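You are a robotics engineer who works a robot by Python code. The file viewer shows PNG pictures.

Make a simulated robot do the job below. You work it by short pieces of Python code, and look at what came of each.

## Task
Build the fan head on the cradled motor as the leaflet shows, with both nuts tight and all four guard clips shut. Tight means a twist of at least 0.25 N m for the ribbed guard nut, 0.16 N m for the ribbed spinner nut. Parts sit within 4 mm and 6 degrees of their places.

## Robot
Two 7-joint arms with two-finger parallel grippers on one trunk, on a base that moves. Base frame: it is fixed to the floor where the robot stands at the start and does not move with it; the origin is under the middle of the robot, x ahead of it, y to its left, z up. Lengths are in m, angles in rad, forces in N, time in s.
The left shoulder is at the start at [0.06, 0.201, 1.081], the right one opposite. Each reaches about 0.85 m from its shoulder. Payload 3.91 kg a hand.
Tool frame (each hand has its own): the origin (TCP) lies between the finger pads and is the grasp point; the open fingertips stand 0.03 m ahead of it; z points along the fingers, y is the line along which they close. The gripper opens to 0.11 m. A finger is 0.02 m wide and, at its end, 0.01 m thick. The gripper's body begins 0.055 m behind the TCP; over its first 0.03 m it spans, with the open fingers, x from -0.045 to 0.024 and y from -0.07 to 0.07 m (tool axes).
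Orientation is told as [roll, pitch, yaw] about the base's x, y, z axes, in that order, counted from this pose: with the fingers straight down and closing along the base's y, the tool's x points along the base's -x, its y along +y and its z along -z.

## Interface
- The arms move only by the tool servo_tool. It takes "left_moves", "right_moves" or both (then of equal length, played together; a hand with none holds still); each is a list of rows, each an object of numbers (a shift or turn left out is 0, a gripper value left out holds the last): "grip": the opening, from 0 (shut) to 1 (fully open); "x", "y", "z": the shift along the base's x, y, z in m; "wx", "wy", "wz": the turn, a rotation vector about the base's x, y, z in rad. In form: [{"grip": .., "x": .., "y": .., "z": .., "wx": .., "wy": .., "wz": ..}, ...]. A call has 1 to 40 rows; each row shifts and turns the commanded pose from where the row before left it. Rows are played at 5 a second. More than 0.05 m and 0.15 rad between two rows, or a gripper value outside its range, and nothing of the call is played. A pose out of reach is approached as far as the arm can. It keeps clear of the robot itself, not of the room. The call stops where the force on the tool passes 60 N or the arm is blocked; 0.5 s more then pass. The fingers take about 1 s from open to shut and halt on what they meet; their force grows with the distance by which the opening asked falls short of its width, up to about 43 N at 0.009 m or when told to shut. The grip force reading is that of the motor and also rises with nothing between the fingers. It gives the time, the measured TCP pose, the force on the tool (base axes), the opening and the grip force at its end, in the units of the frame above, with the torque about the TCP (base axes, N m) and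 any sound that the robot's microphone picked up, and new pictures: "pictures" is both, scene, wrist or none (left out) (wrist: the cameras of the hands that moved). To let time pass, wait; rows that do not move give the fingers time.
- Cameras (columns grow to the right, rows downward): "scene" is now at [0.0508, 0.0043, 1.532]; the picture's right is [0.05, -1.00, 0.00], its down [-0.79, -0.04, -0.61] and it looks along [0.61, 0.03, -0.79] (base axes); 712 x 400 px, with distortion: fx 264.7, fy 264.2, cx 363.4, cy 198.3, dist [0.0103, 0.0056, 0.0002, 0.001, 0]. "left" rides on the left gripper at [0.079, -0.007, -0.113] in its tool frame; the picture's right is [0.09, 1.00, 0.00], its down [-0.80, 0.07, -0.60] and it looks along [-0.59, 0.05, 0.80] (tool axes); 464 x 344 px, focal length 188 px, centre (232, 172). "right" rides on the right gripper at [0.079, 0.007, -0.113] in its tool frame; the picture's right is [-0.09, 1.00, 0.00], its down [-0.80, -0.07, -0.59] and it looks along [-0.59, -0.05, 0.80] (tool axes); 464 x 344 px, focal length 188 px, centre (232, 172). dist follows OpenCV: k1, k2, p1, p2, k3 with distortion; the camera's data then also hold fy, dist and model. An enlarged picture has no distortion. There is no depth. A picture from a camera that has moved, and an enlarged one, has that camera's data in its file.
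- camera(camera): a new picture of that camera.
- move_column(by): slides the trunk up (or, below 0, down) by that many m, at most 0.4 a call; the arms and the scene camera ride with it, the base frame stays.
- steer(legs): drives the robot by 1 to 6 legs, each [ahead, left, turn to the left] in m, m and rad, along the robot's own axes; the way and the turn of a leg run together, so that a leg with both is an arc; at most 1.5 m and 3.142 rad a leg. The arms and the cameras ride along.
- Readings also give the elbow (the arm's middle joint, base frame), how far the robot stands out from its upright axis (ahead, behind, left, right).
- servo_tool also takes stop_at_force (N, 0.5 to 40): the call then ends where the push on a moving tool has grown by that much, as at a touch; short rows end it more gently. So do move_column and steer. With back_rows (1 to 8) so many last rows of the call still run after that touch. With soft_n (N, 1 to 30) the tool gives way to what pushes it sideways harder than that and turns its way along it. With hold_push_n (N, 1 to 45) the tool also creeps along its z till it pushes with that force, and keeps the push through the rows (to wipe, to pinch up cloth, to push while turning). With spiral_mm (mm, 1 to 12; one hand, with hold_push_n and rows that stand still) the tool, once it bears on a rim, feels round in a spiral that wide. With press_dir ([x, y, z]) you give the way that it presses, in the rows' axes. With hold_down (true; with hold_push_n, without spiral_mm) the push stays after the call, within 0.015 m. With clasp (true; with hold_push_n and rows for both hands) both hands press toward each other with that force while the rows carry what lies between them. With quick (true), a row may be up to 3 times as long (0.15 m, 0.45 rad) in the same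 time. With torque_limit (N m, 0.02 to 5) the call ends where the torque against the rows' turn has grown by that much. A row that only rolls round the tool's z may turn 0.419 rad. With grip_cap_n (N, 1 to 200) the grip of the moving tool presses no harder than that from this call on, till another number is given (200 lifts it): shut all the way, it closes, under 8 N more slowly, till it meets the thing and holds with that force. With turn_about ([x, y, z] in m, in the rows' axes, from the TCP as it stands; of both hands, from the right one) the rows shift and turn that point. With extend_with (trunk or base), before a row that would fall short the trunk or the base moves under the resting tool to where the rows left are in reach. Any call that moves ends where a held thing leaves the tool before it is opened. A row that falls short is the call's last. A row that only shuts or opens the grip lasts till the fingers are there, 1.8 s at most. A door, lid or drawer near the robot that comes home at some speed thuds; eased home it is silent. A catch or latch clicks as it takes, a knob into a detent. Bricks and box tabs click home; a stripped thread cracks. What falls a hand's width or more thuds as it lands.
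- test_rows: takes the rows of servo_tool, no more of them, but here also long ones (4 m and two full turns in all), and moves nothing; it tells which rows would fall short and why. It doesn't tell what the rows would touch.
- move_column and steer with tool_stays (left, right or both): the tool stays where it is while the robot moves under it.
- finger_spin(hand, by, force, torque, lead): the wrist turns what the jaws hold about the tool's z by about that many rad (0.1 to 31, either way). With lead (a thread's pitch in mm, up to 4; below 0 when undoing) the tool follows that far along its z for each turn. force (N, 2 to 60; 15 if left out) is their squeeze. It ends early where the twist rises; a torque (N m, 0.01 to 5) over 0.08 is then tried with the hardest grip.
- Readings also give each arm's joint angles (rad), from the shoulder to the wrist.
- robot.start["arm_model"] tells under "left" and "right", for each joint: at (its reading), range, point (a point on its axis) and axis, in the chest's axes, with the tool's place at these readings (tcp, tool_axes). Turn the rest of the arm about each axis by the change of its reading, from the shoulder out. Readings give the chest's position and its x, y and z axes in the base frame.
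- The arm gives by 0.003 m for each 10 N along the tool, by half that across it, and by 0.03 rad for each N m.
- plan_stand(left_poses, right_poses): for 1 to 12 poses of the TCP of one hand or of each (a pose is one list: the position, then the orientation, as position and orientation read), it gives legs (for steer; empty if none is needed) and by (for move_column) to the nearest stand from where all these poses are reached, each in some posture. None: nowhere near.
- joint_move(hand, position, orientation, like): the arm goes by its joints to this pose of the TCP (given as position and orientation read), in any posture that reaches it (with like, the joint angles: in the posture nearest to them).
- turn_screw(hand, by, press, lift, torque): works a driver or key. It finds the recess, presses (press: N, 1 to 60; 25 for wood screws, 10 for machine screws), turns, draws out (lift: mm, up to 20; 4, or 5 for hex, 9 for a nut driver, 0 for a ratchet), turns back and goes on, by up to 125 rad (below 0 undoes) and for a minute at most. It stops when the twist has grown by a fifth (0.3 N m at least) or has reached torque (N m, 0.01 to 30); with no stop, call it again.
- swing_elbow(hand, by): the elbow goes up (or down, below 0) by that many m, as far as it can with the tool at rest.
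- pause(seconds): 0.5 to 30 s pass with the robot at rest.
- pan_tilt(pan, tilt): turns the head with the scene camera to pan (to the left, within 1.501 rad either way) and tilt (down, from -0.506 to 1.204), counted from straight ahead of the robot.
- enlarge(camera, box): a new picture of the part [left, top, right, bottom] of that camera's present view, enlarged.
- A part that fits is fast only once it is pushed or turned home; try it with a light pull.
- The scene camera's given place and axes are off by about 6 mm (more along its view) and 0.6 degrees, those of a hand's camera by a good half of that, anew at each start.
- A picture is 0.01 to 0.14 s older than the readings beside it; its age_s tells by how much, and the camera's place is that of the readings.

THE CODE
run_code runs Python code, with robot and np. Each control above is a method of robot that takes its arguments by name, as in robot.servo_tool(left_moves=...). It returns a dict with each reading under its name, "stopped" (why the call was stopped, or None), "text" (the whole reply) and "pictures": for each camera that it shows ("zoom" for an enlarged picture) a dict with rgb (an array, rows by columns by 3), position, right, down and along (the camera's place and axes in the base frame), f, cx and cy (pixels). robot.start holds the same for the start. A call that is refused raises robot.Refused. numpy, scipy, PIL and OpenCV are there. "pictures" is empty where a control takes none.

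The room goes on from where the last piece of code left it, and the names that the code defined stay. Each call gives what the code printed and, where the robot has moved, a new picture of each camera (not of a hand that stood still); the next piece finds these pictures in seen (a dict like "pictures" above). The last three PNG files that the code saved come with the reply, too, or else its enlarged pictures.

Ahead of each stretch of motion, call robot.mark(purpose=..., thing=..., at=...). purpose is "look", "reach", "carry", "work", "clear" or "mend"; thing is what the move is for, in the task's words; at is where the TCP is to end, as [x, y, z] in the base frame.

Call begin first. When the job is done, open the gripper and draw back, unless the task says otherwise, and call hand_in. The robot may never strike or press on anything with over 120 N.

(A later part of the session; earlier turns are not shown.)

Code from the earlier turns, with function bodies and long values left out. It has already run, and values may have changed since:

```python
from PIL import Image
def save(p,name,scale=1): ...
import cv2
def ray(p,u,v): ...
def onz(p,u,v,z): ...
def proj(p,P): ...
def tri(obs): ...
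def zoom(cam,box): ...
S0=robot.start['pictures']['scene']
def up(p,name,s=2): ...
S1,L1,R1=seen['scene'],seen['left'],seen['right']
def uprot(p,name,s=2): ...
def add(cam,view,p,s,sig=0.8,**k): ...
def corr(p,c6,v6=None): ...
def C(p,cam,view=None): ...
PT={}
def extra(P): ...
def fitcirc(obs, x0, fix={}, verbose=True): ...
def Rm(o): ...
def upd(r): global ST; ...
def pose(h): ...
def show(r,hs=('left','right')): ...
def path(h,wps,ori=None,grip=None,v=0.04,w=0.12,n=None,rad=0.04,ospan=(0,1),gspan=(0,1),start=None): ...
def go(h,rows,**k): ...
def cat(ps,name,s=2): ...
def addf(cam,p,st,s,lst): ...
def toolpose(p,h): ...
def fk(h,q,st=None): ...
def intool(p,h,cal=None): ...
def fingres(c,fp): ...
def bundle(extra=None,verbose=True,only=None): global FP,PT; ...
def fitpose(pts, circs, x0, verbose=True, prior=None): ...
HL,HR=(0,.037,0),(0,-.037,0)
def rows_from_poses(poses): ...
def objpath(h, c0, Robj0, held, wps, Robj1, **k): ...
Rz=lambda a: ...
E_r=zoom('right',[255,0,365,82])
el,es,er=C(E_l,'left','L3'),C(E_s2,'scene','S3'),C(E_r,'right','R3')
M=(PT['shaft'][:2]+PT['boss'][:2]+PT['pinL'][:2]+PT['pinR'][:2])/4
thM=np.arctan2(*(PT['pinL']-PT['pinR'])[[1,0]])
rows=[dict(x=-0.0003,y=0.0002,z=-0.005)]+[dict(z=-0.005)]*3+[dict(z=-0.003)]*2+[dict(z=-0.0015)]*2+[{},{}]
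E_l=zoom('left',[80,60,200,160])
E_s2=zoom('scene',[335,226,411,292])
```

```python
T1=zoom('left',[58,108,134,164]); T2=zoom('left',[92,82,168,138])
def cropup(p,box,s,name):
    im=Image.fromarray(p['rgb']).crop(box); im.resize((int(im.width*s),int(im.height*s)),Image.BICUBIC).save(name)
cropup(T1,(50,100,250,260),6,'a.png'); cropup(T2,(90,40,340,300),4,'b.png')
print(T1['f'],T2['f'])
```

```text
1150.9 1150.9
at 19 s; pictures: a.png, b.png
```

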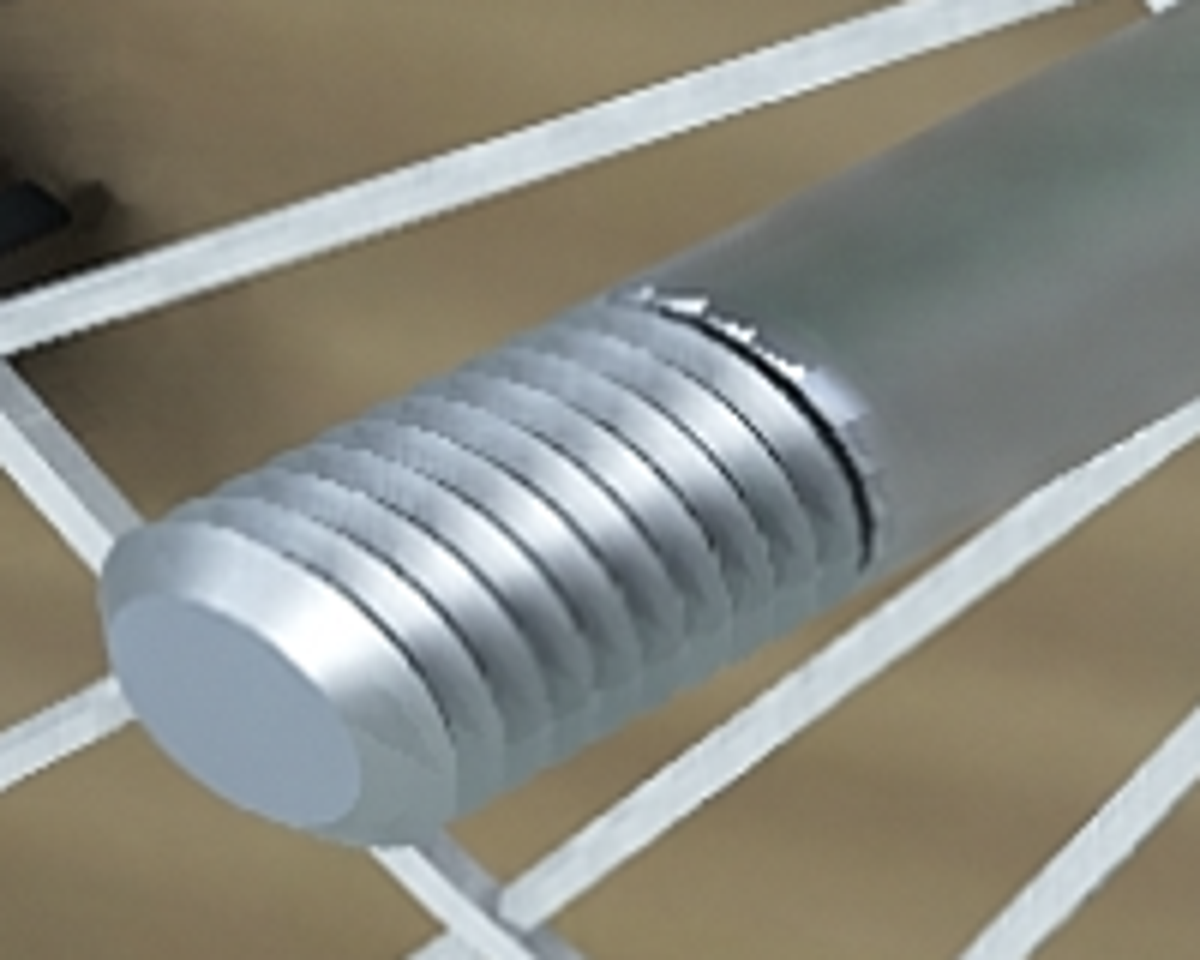

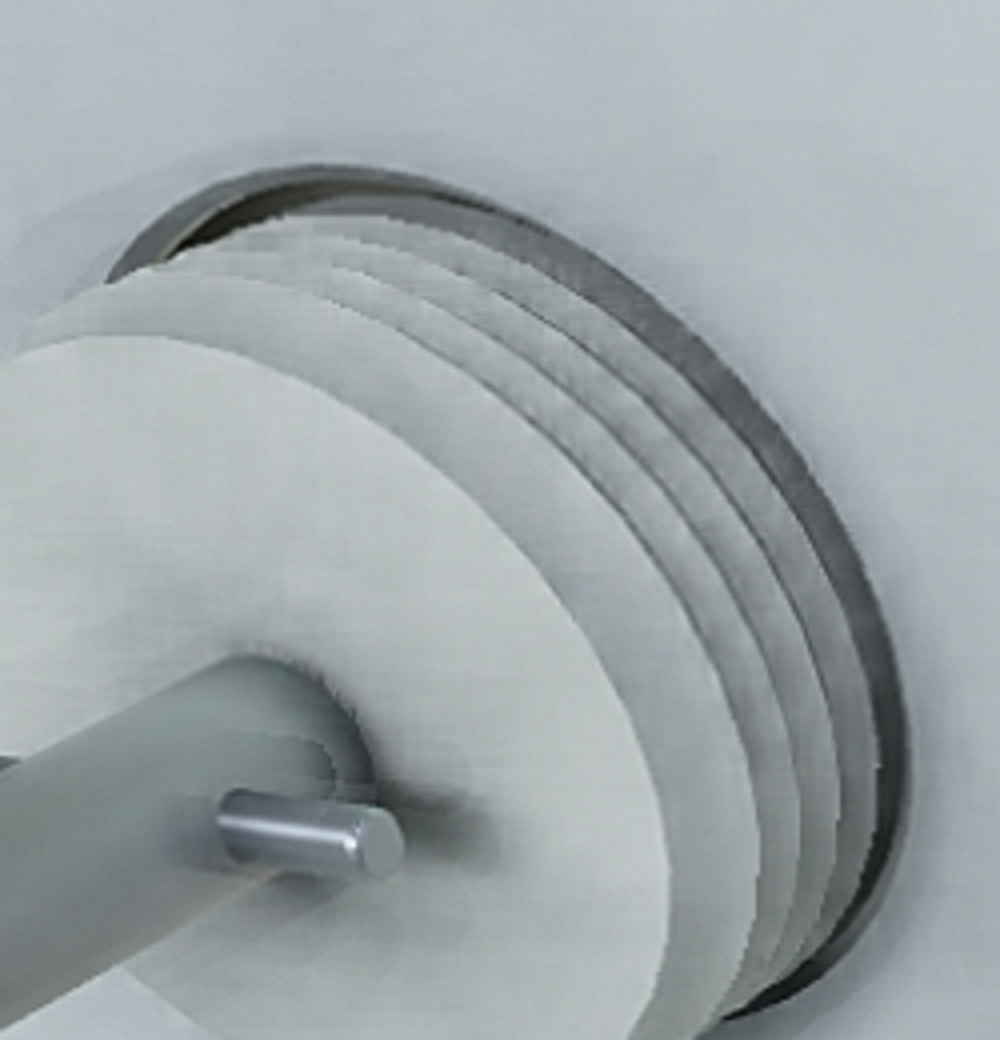

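```python
def unwrap(p,c,R,z0,z1,name,span=85):
    a0=np.arctan2(*(p['position'][:2]-c[:2])[::-1])
    th=a0+np.radians(np.linspace(-span,span,700)); zs=np.linspace(z1,z0,700)
    TH,Z=np.meshgrid(th,zs); P=np.c_[c[0]+R*np.cos(TH).ravel(),c[1]+R*np.sin(TH).ravel(),Z.ravel()]
    uv=proj(p,P).reshape(700,700,2).astype(np.float32)-0.5
    im=cv2.remap(p['rgb'],uv[...,0],uv[...,1],cv2.INTER_CUBIC)
    for z in np.arange(np.ceil(z0*1000),z1*1000):
        y=int((z1-z/1000)/(z1-z0)*699); cv2.line(im,(0,y),(15,y),(255,0,0),1); cv2.line(im,(685,y),(699,y),(255,0,0),1)
    return im
t1=C(T1,'left');t2=C(T2,'left')
f1=fitcirc([(t1,1,[(50+u/6,100+v/6) for u,v in [(110,645),(175,596),(290,650),(361,770),(300,822),(175,770)]])],[0.628,0.139,0.9695,0.003],{2:0.9695})
f2=fitcirc([(t2,1,[(90+u/4,40+v/4) for u,v in [(0,362),(140,335),(400,438),(580,630),(668,880),(632,1035)]])],[0.628,0.139,0.9144,0.0168],{2:0.9144})
Image.fromarray(np.concatenate([unwrap(t1,f1,0.004,0.955,0.970,''),unwrap(t2,f2,0.018,0.897,0.915,'')],1)).save('a.png')
```

```text
[0.6303 0.1392 0.9695 0.0028] rms mm 0.12
[0.6304 0.1389 0.9144 0.0168] rms mm 0.05
at 19 s; pictures: a.png
```

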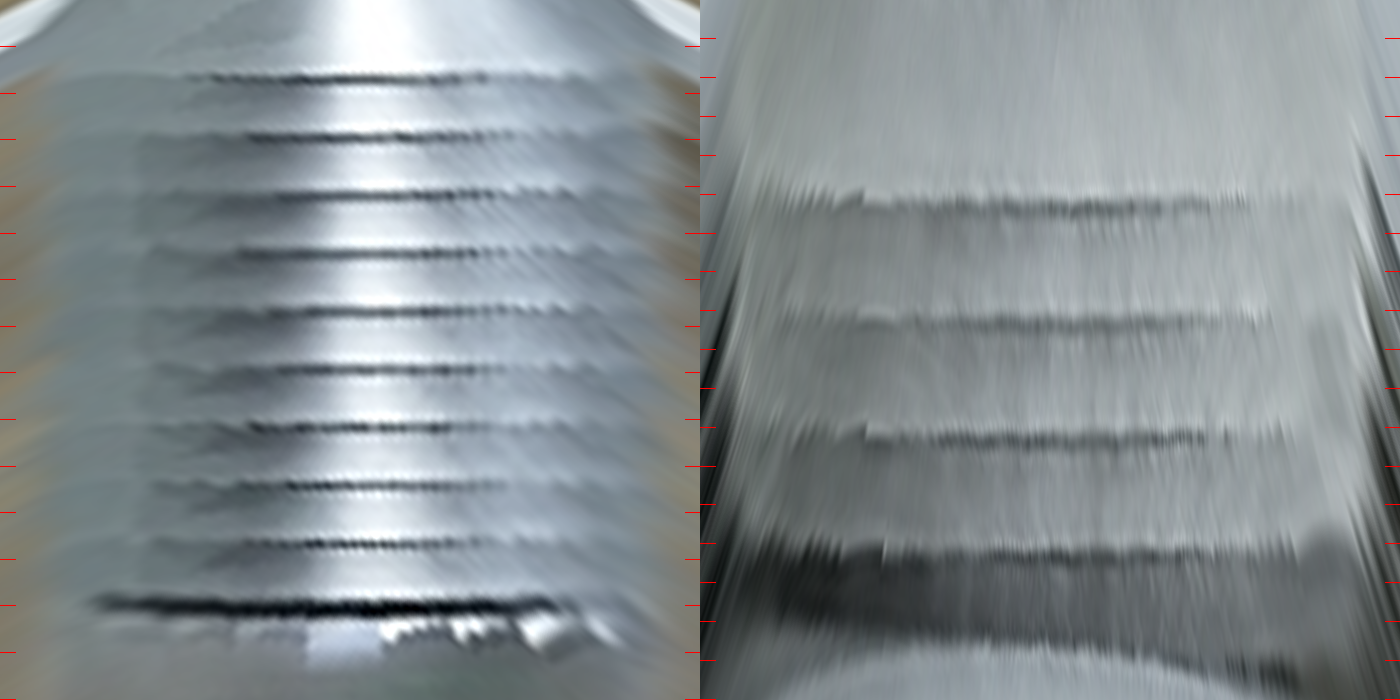

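```python
H_r=zoom('scene',[400,60,520,180]); up(H_r,'a.png',2)
H_l=zoom('scene',[262,175,352,258]); up(H_l,'b.png',2)
K_s=zoom('scene',[330,115,390,225]); K_r=zoom('right',[285,100,345,180])
s0,s1,r1=C(S0,'scene','S0'),C(S1,'scene','S1'),C(R1,'right','R1')
print('leaflet BR',tri([(s0,328,160),(s1,359.5,220),(r1,303,109)]))
print('leaflet TR',tri([(s0,328,75),(s1,363,124.5)]))
print('base back R',onz(s1,365,178,0.803),onz(r1,293,169,0.803))
q=C(H_r,'scene'); tp,to=pose('right'); Rt=Rm(to)
im=cv2.resize(H_r['rgb'],None,fx=2,fy=2,interpolation=cv2.INTER_CUBIC)
def box(im,q,s,tp,Rt,xs,ys,zs,col):
    import itertools
    V=list(itertools.product(xs,ys,zs)); uv=proj(q,[tp+Rt@np.array(v) for v in V])*s
    for i in range(8):
        for j in range(i):
            if sum(a!=b for a,b in zip(V[i],V[j]))==1: cv2.line(im,tuple(uv[i].astype(int)),tuple(uv[j].astype(int)),col,1,cv2.LINE_AA)
box(im,q,2,tp,Rt,(-.045,.024),(-.07,.07),(-.055,-.085),(255,255,0))
box(im,q,2,tp,Rt,(.06,.105),(-.012,.026),(-.105,-.145),(255,0,0))
Image.fromarray(im).save('a.png')
q=C(H_l,'scene'); tp,to=pose('left'); Rt=Rm(to)
im=cv2.resize(H_l['rgb'],None,fx=2,fy=2,interpolation=cv2.INTER_CUBIC)
box(im,q,2,tp,Rt,(-.045,.024),(-.07,.07),(-.055,-.085),(255,255,0))
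box(im,q,2,tp,Rt,(.06,.105),(-.026,.012),(-.105,-.145),(255,0,0))
Image.fromarray(im).save('b.png')
```

```text
leaflet BR (array([0.7955, 0.1856, 0.8092]), [0.001, 0.0007, 0.0004])
leaflet TR (array([0.9514, 0.1802, 1.0641]), [0.0006, 0.0006])
base back R [0.9846 0.1764 0.803 ] [0.9911 0.1815 0.803 ]
at 19 s; pictures: a.png, b.png
```

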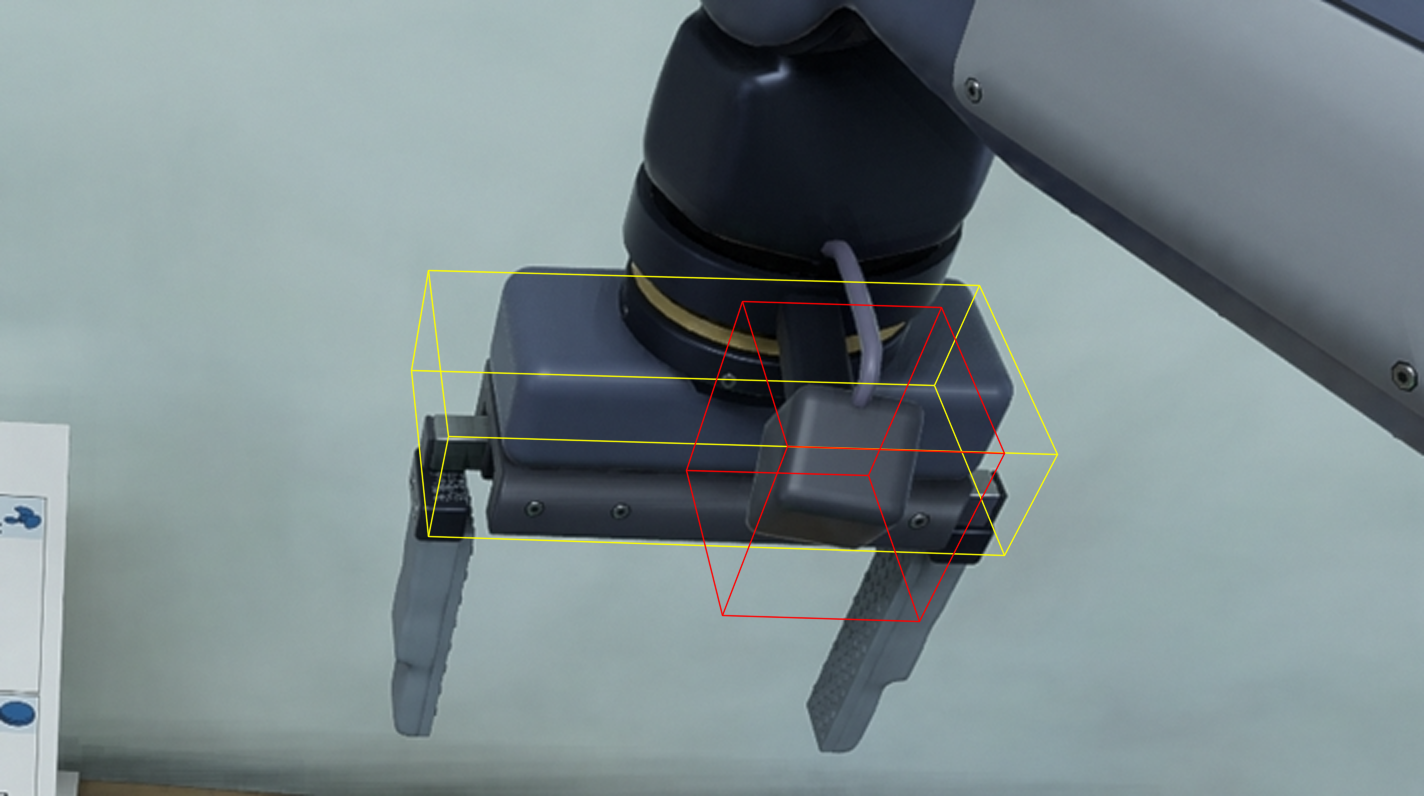

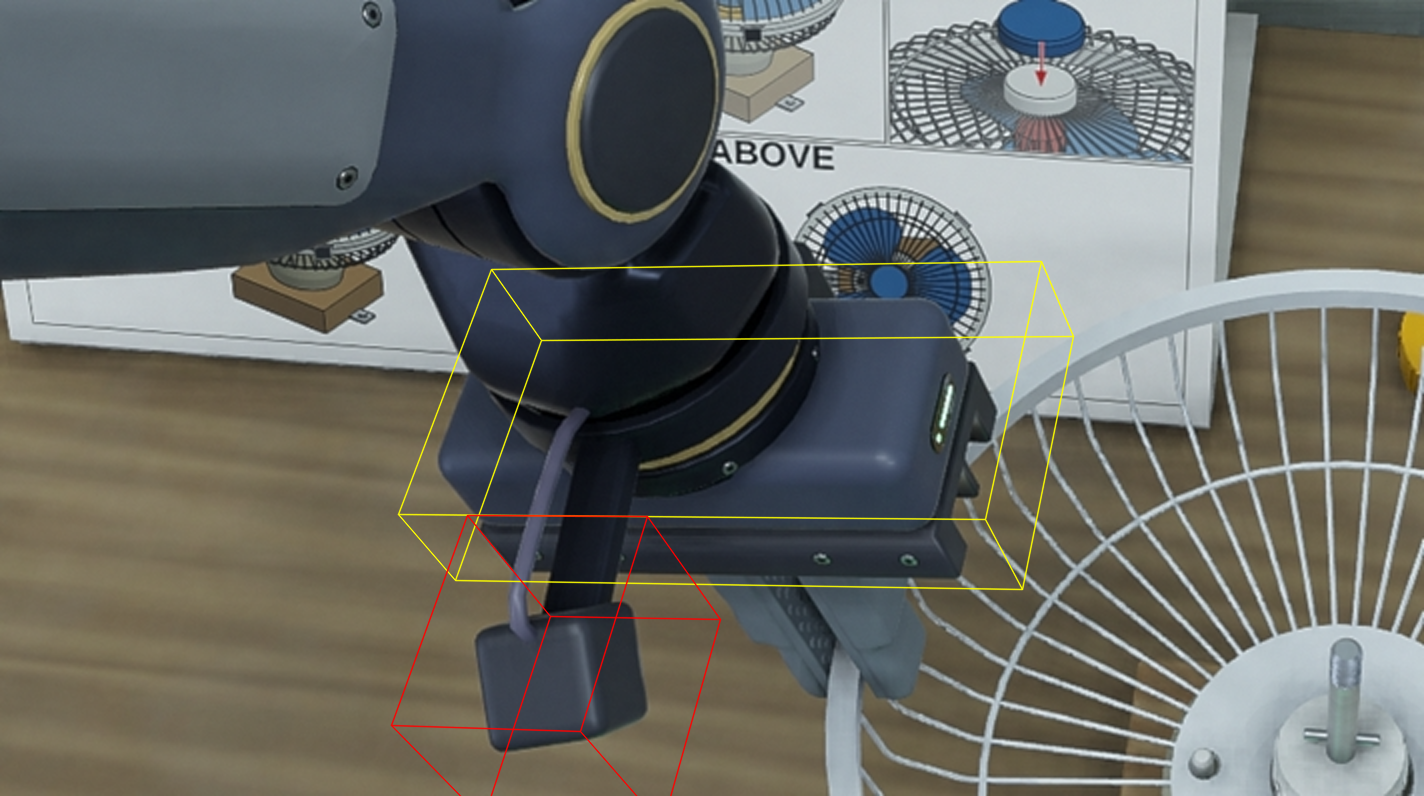

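```python
def both(l,r_,**k):
    n=max(len(l),len(r_)); l=l+[{}]*(n-len(l)); r_=r_+[{}]*(n-len(r_))
    r=upd(robot.servo_tool(left_moves=l,right_moves=r_,**k)); show(r); return r
tp,to=pose('left'); zt_=Rm(to)[:,2]
robot.mark(purpose='clear',thing='rear guard',at=[0.61,0.36,1.03])
lrows=[dict(grip=0.26),{}]+path('left',[tp-0.05*zt_,[0.61,0.36,1.03]],ori=[-0.18,0,-0.5],v=0.025,rad=0.025,ospan=(0.25,1))
r=go('left',lrows)
Y=PT['yel']; print(Y,PT['bLf'])
robot.mark(purpose='reach',thing='guard nut',at=[Y[0],Y[1],0.84])
rrows=path('right',[[Y[0],Y[1]-0.005,1.06],[Y[0],Y[1],0.885]],ori=[0,0,np.radians(60)],grip=0.68,v=0.035,rad=0.06,ospan=(0,0.6),gspan=(0,0.7))
t=robot.test_rows(right_moves=rrows)['text']; print(t)
if 'every row' in t: r=go('right',rrows)
```

```text
t 22.0 stopped: None
left [0.6089, 0.3592, 1.0286] [-0.176, 0.001, -0.506] F [-0.2, -0.3, -0.2] T [0.02, -0.02, 0.01] w 0.0293 g 0.3 q [-0.075, 0.112, -0.063, 2.061, -0.215, 1.068, -0.363]
  | left joints allow a turn about the tool's z of: [2.618, -3.316]
[0.8342 0.0952 0.8158] [0.6437 0.2254 0.804 ]
every row is in reach
t 26.4 stopped: None
right [0.833, 0.0955, 0.8854] [0.003, 0.005, 1.044] F [0.2, -0.8, -0.1] T [0.0, 0.01, -0.01] w 0.075 g 0.0 q [-0.391, 1.065, -0.171, 1.253, -0.227, 0.951, -0.602]
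  | right joints allow a turn about the tool's z of: [4.189, -2.793]
at 26 s; pictures: scene, right, left
```

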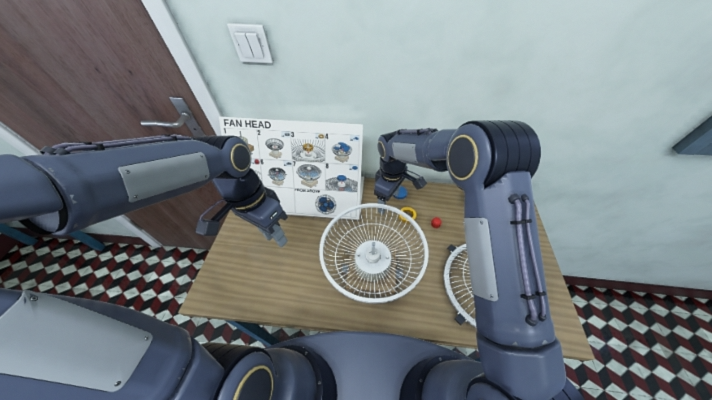

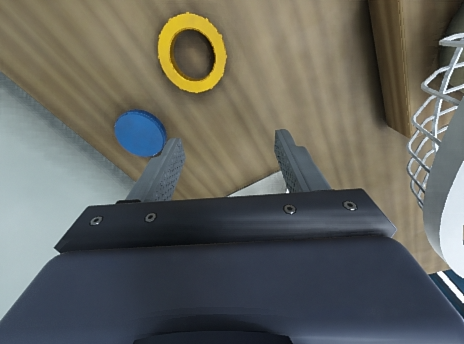

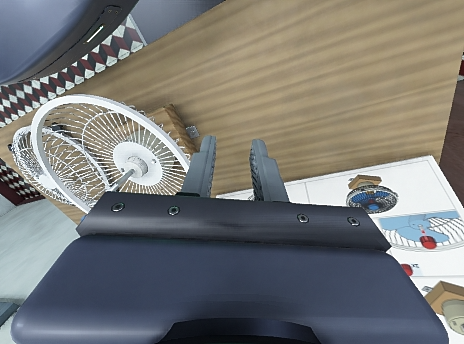

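```python
N_r=zoom('right',[130,5,255,100]); up(N_r,'a.png',3)
N_s=zoom('scene',[372,180,448,234]); up(N_s,'b.png',2)
N_c=zoom('right',[100,100,185,165]); up(N_c,'c.png',2)
print(proj(C(N_s,'scene'),[PT['yel'],PT['red'],PT['cap']])*2, proj(C(N_c,'right'),[PT['cap']])*2)
print(onz(C(seen['right'],'right'),192,53,0.8158))
```

```text
[[ 383.4229  444.6445]
 [1108.9235  594.7866]
 [ 564.1992  169.7296]] [[440.5288 392.3026]]
[0.8212 0.0273 0.8158]
at 26 s; pictures: a.png, b.png, c.png
```

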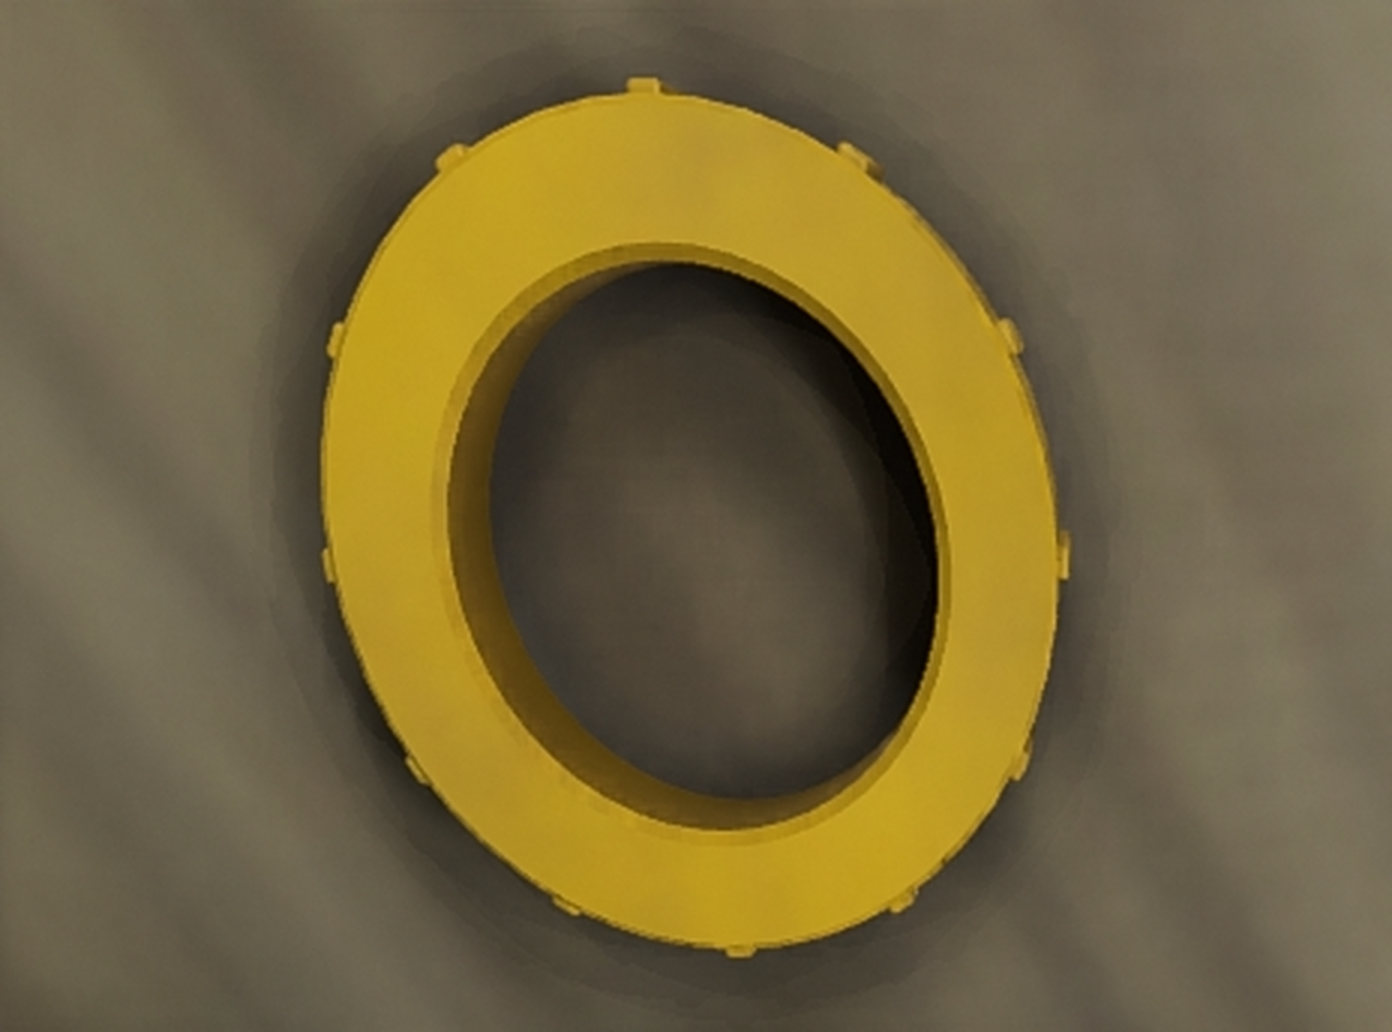

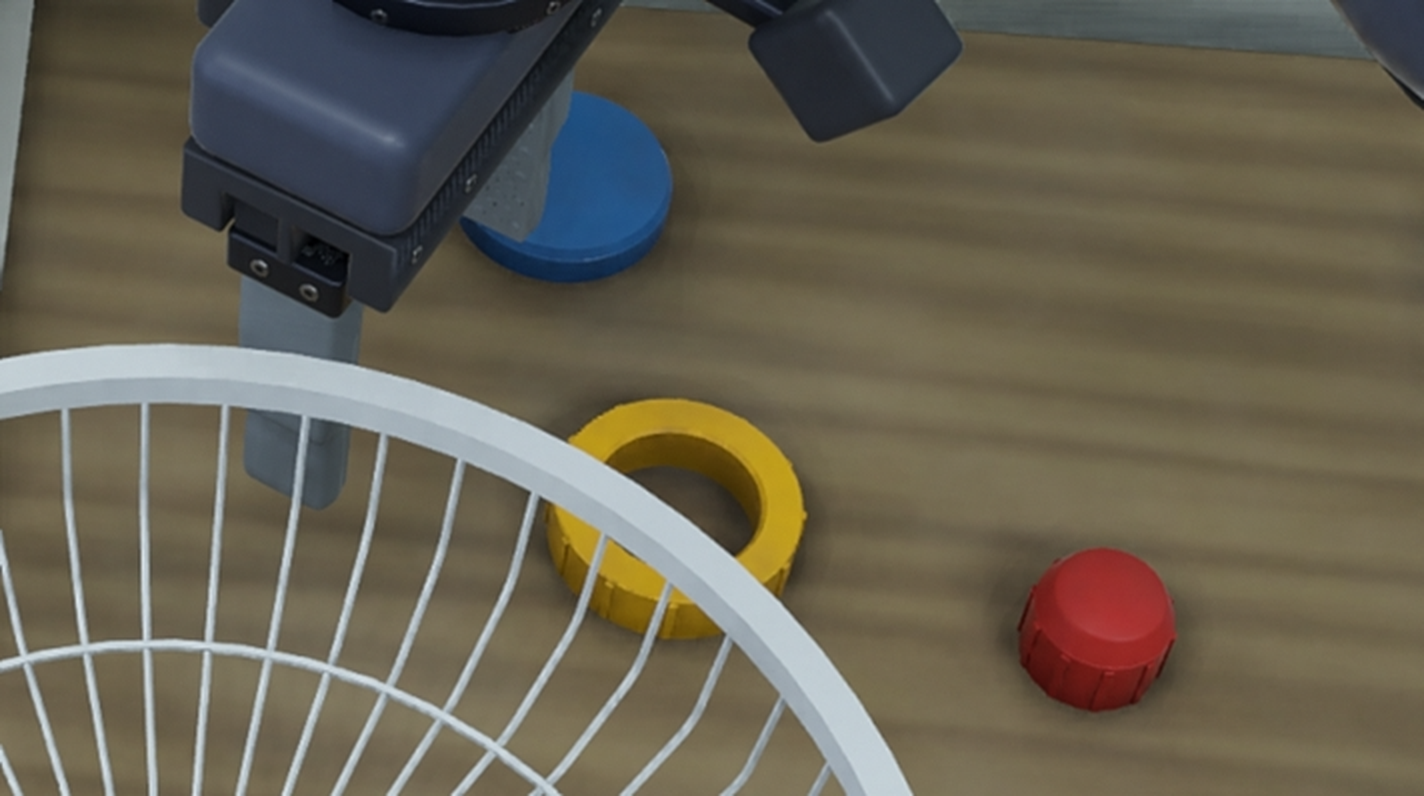

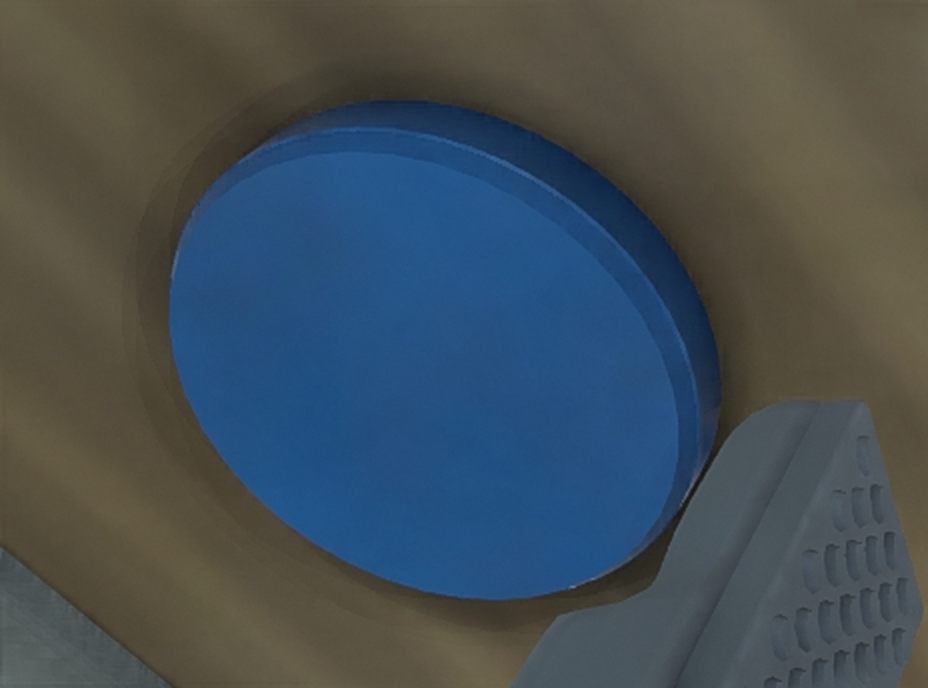

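```python
nr,ns,nc=C(N_r,'right'),C(N_s,'scene'),C(N_c,'right')
ya=fitcirc([(nr,3,[(326,460),(645,96),(1057,600),(740,946),(440,790),(930,235)])],[0.821,0.027,0.8158,0.0275],{2:0.8158})
yb=fitcirc([(ns,2,[(672,399),(803,512),(600,415),(660,600)])],[0.821,0.027,0.8158,0.0275],{2:0.8158})
yc=fitcirc([(nr,3,[(326,460),(645,96),(1057,600),(740,946),(440,790),(930,235)]),(ns,2,[(672,399),(803,512),(600,415),(660,600)])],[0.821,0.027,0.8158,0.0275])
print('inner');fitcirc([(nr,3,[(447,500),(665,260),(939,585),(728,830)])],[0.821,0.027,0.8148,0.018],{2:0.8148})
print('inner bottom');fitcirc([(nr,3,[(490,490),(745,799),(570,706)])],[0.821,0.027,0.803,0.018],{0:ya[0],1:ya[1],3:0.0179})
print('cap');cc=fitcirc([(nc,2,[(170,315),(360,152),(679,435),(485,599),(280,520),(570,220)])],[0.918,0.052,0.813,0.024],{2:PT['cap'][2]});print(PT['cap'])
print(toolpose(N_r,'right'),pose('right'))
```

```text
[0.8227 0.0297 0.8158 0.0273] rms mm 0.02
[0.8227 0.0303 0.8158 0.0274] rms mm 0.05
[0.8228 0.0299 0.8157 0.0273] rms mm 0.19
inner
[0.823  0.0296 0.8148 0.0185] rms mm 0.01
inner bottom
[0.8227 0.0297 0.8046 0.0179] rms mm 0.22
cap
[0.9185 0.0514 0.8132 0.0247] rms mm 0.42
[0.9179 0.0521 0.8132]
(array([0.8333, 0.0954, 0.8856]), array([0.0045, 0.0054, 1.0462])) (array([0.833 , 0.0955, 0.8854]), array([0.003, 0.005, 1.044]))
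at 26 s; pictures: none, as the robot has not moved
```

```python
Y=np.array([0.8228,0.0299,0.8157])
robot.mark(purpose='reach',thing='guard nut',at=[Y[0],Y[1],0.8385])
rows=path('right',[[Y[0],Y[1],0.872],[Y[0],Y[1],0.8385]],ori=[0,0,np.radians(60)],v=0.018,rad=0.02)
r=go('right',rows+[{}])
N_r=zoom('right',[150,90,320,215]); up(N_r,'a.png',3)
print(toolpose(N_r,'right'))
```

```text
t 28.9 stopped: None
right [0.823, 0.0307, 0.8382] [-0.004, 0.002, 1.051] F [0.1, 0.4, 0.0] T [-0.04, -0.01, 0.01] w 0.075 g 0.0 q [-0.279, 1.052, -0.206, 1.391, -0.241, 0.78, -0.707]
  | right joints allow a turn about the tool's z of: [4.538, -2.793]
(array([0.8228, 0.029 , 0.8383]), array([-0.0034,  0.0037,  1.0553]))
at 29 s; pictures: scene, right, a.png
```

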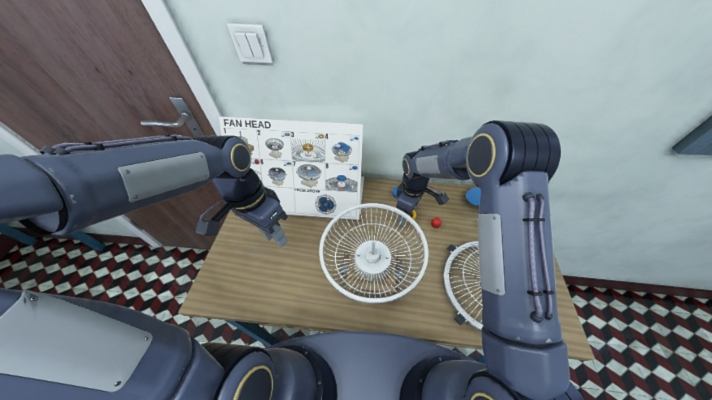

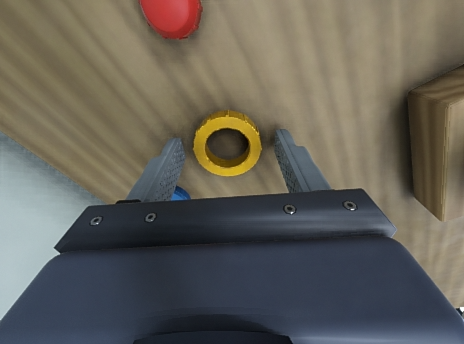

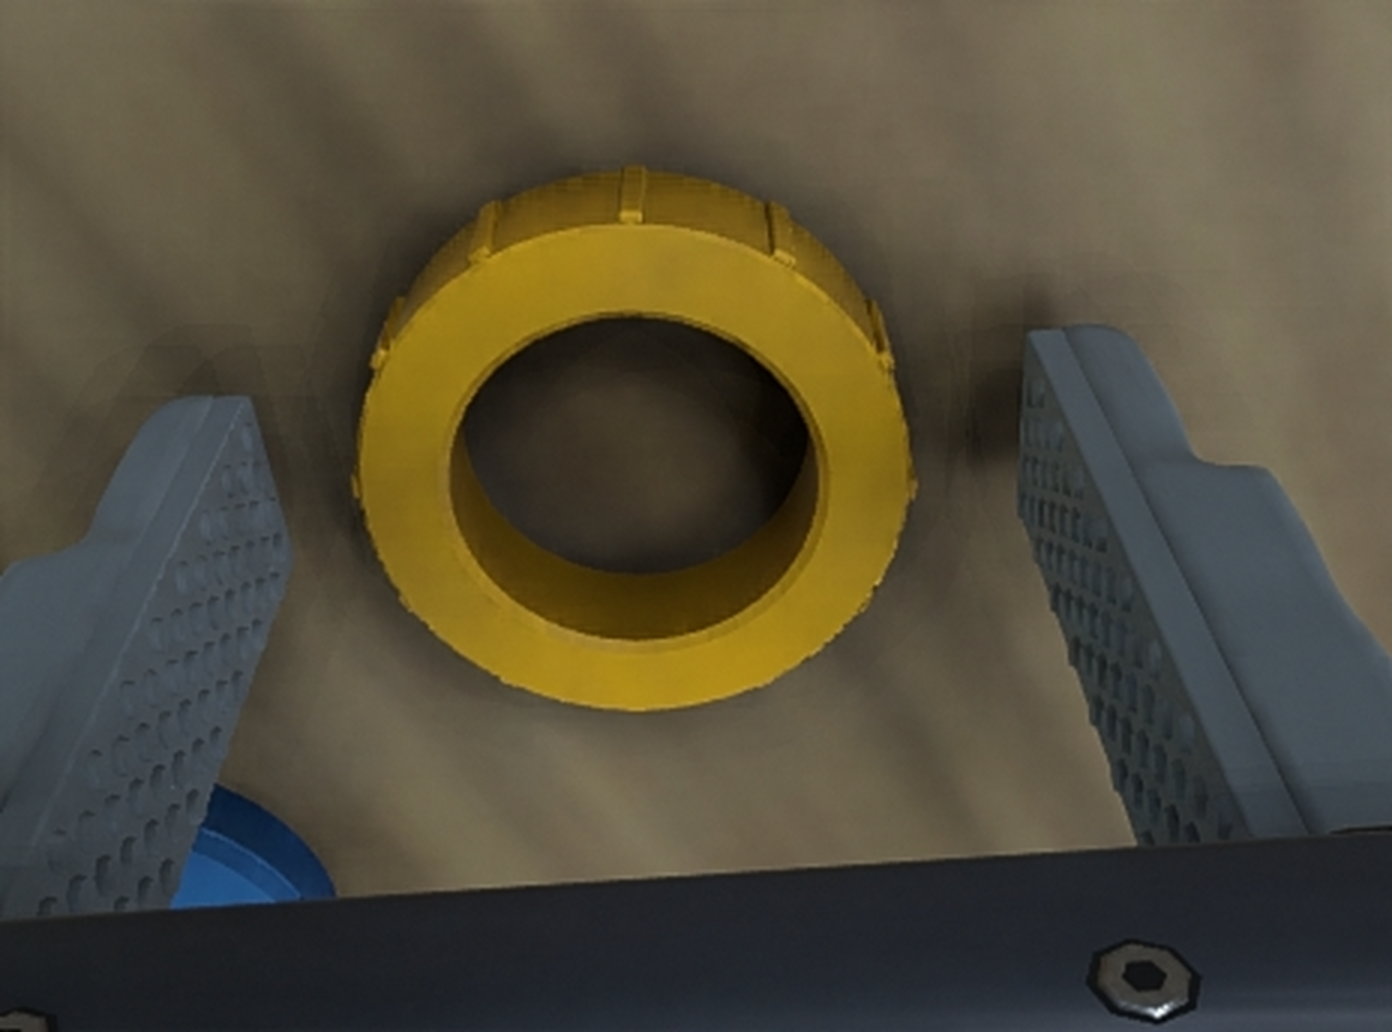

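```python
q=intool(N_r,'right')
y=fitcirc([(q,3,[(360,470),(635,224),(908,470),(640,710),(450,645),(830,305),(440,300),(830,635)])],[0,0,0.023,0.0273],{3:0.0273})
for u,v in [(249,397),(294,557),(1027,333),(1018,510)]: print(onz(q,u/3,v/3,0.0297))
# rib top / bottom -> height
a=onz(q,631/3,220/3,y[2]); o,d=ray(q,635/3,167/3); t=((a[:2]-o[:2])@d[:2])/(d[:2]@d[:2]); print(a,o+d*t)
```

```text
[-0.0013 -0.001   0.024   0.0273] rms mm 0.22
[ 0.0099 -0.0387  0.0297]
[-0.0091 -0.0386  0.0297]
[0.0099 0.0385 0.0297]
[-0.0101  0.0386  0.0297]
[0.0266 0.0016 0.024 ] [0.0266 0.0017 0.0381]
at 29 s; pictures: none, as the robot has not moved
```

```python
robot.mark(purpose='reach',thing='guard nut',at=[0.8233,0.0308,0.838])
r=go('right',[dict(x=0.0006,y=0.0006,z=-0.0004,grip=0.58),dict(grip=0.0),{}],grip_cap_n=30)
if 0.048<r['right_gripper_width']<0.06:
    robot.mark(purpose='carry',thing='guard nut',at=[M[0],M[1],0.96])
    tp,to=pose('right'); yaw=np.radians(60)
    rows=path('right',[[tp[0],tp[1],1.04],[M[0]+0.02,M[1]-0.011,1.04],[M[0],M[1],1.02]],ori=[0,0,yaw],v=0.035,rad=0.05)
    rows+=path('right',[[M[0],M[1],0.96]],v=0.02,start=(np.array([M[0],M[1],1.02]),np.array([0,0,yaw])))
    t=robot.test_rows(right_moves=rows)['text']; print(t)
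    if 'every row' in t: r=go('right',rows+[{}])
    N_r=zoom('right',[170,95,290,185]); up(N_r,'a.png',3)
    N_l=zoom('left',[85,135,175,202]); up(N_l,'b.png',3)
    N_s=zoom('scene',[335,222,411,288]); up(N_s,'c.png',2)
```

```text
t 30.4 stopped: None
right [0.8233, 0.0295, 0.8384] [-0.004, -0.004, 1.053] F [0.2, 0.5, 3.0] T [0.0, 0.05, 0.03] w 0.0539 g 28.4 q [-0.276, 1.051, -0.202, 1.389, -0.239, 0.777, -0.71]
  | right joints allow a turn about the tool's z of: [4.538, -2.793]
every row is in reach
t 34.9 stopped: None
right [0.6276, 0.1413, 0.9599] [0.003, 0.004, 1.044] F [-0.5, 0.5, 0.4] T [-0.01, -0.02, 0.0] w 0.0539 g 28.6 q [-0.763, 0.641, -0.161, 1.937, -0.258, 0.801, -0.218]
  | right joints allow a turn about the tool's z of: [4.363, -3.491]
at 35 s; pictures: scene, right, a.png, b.png, c.png
```

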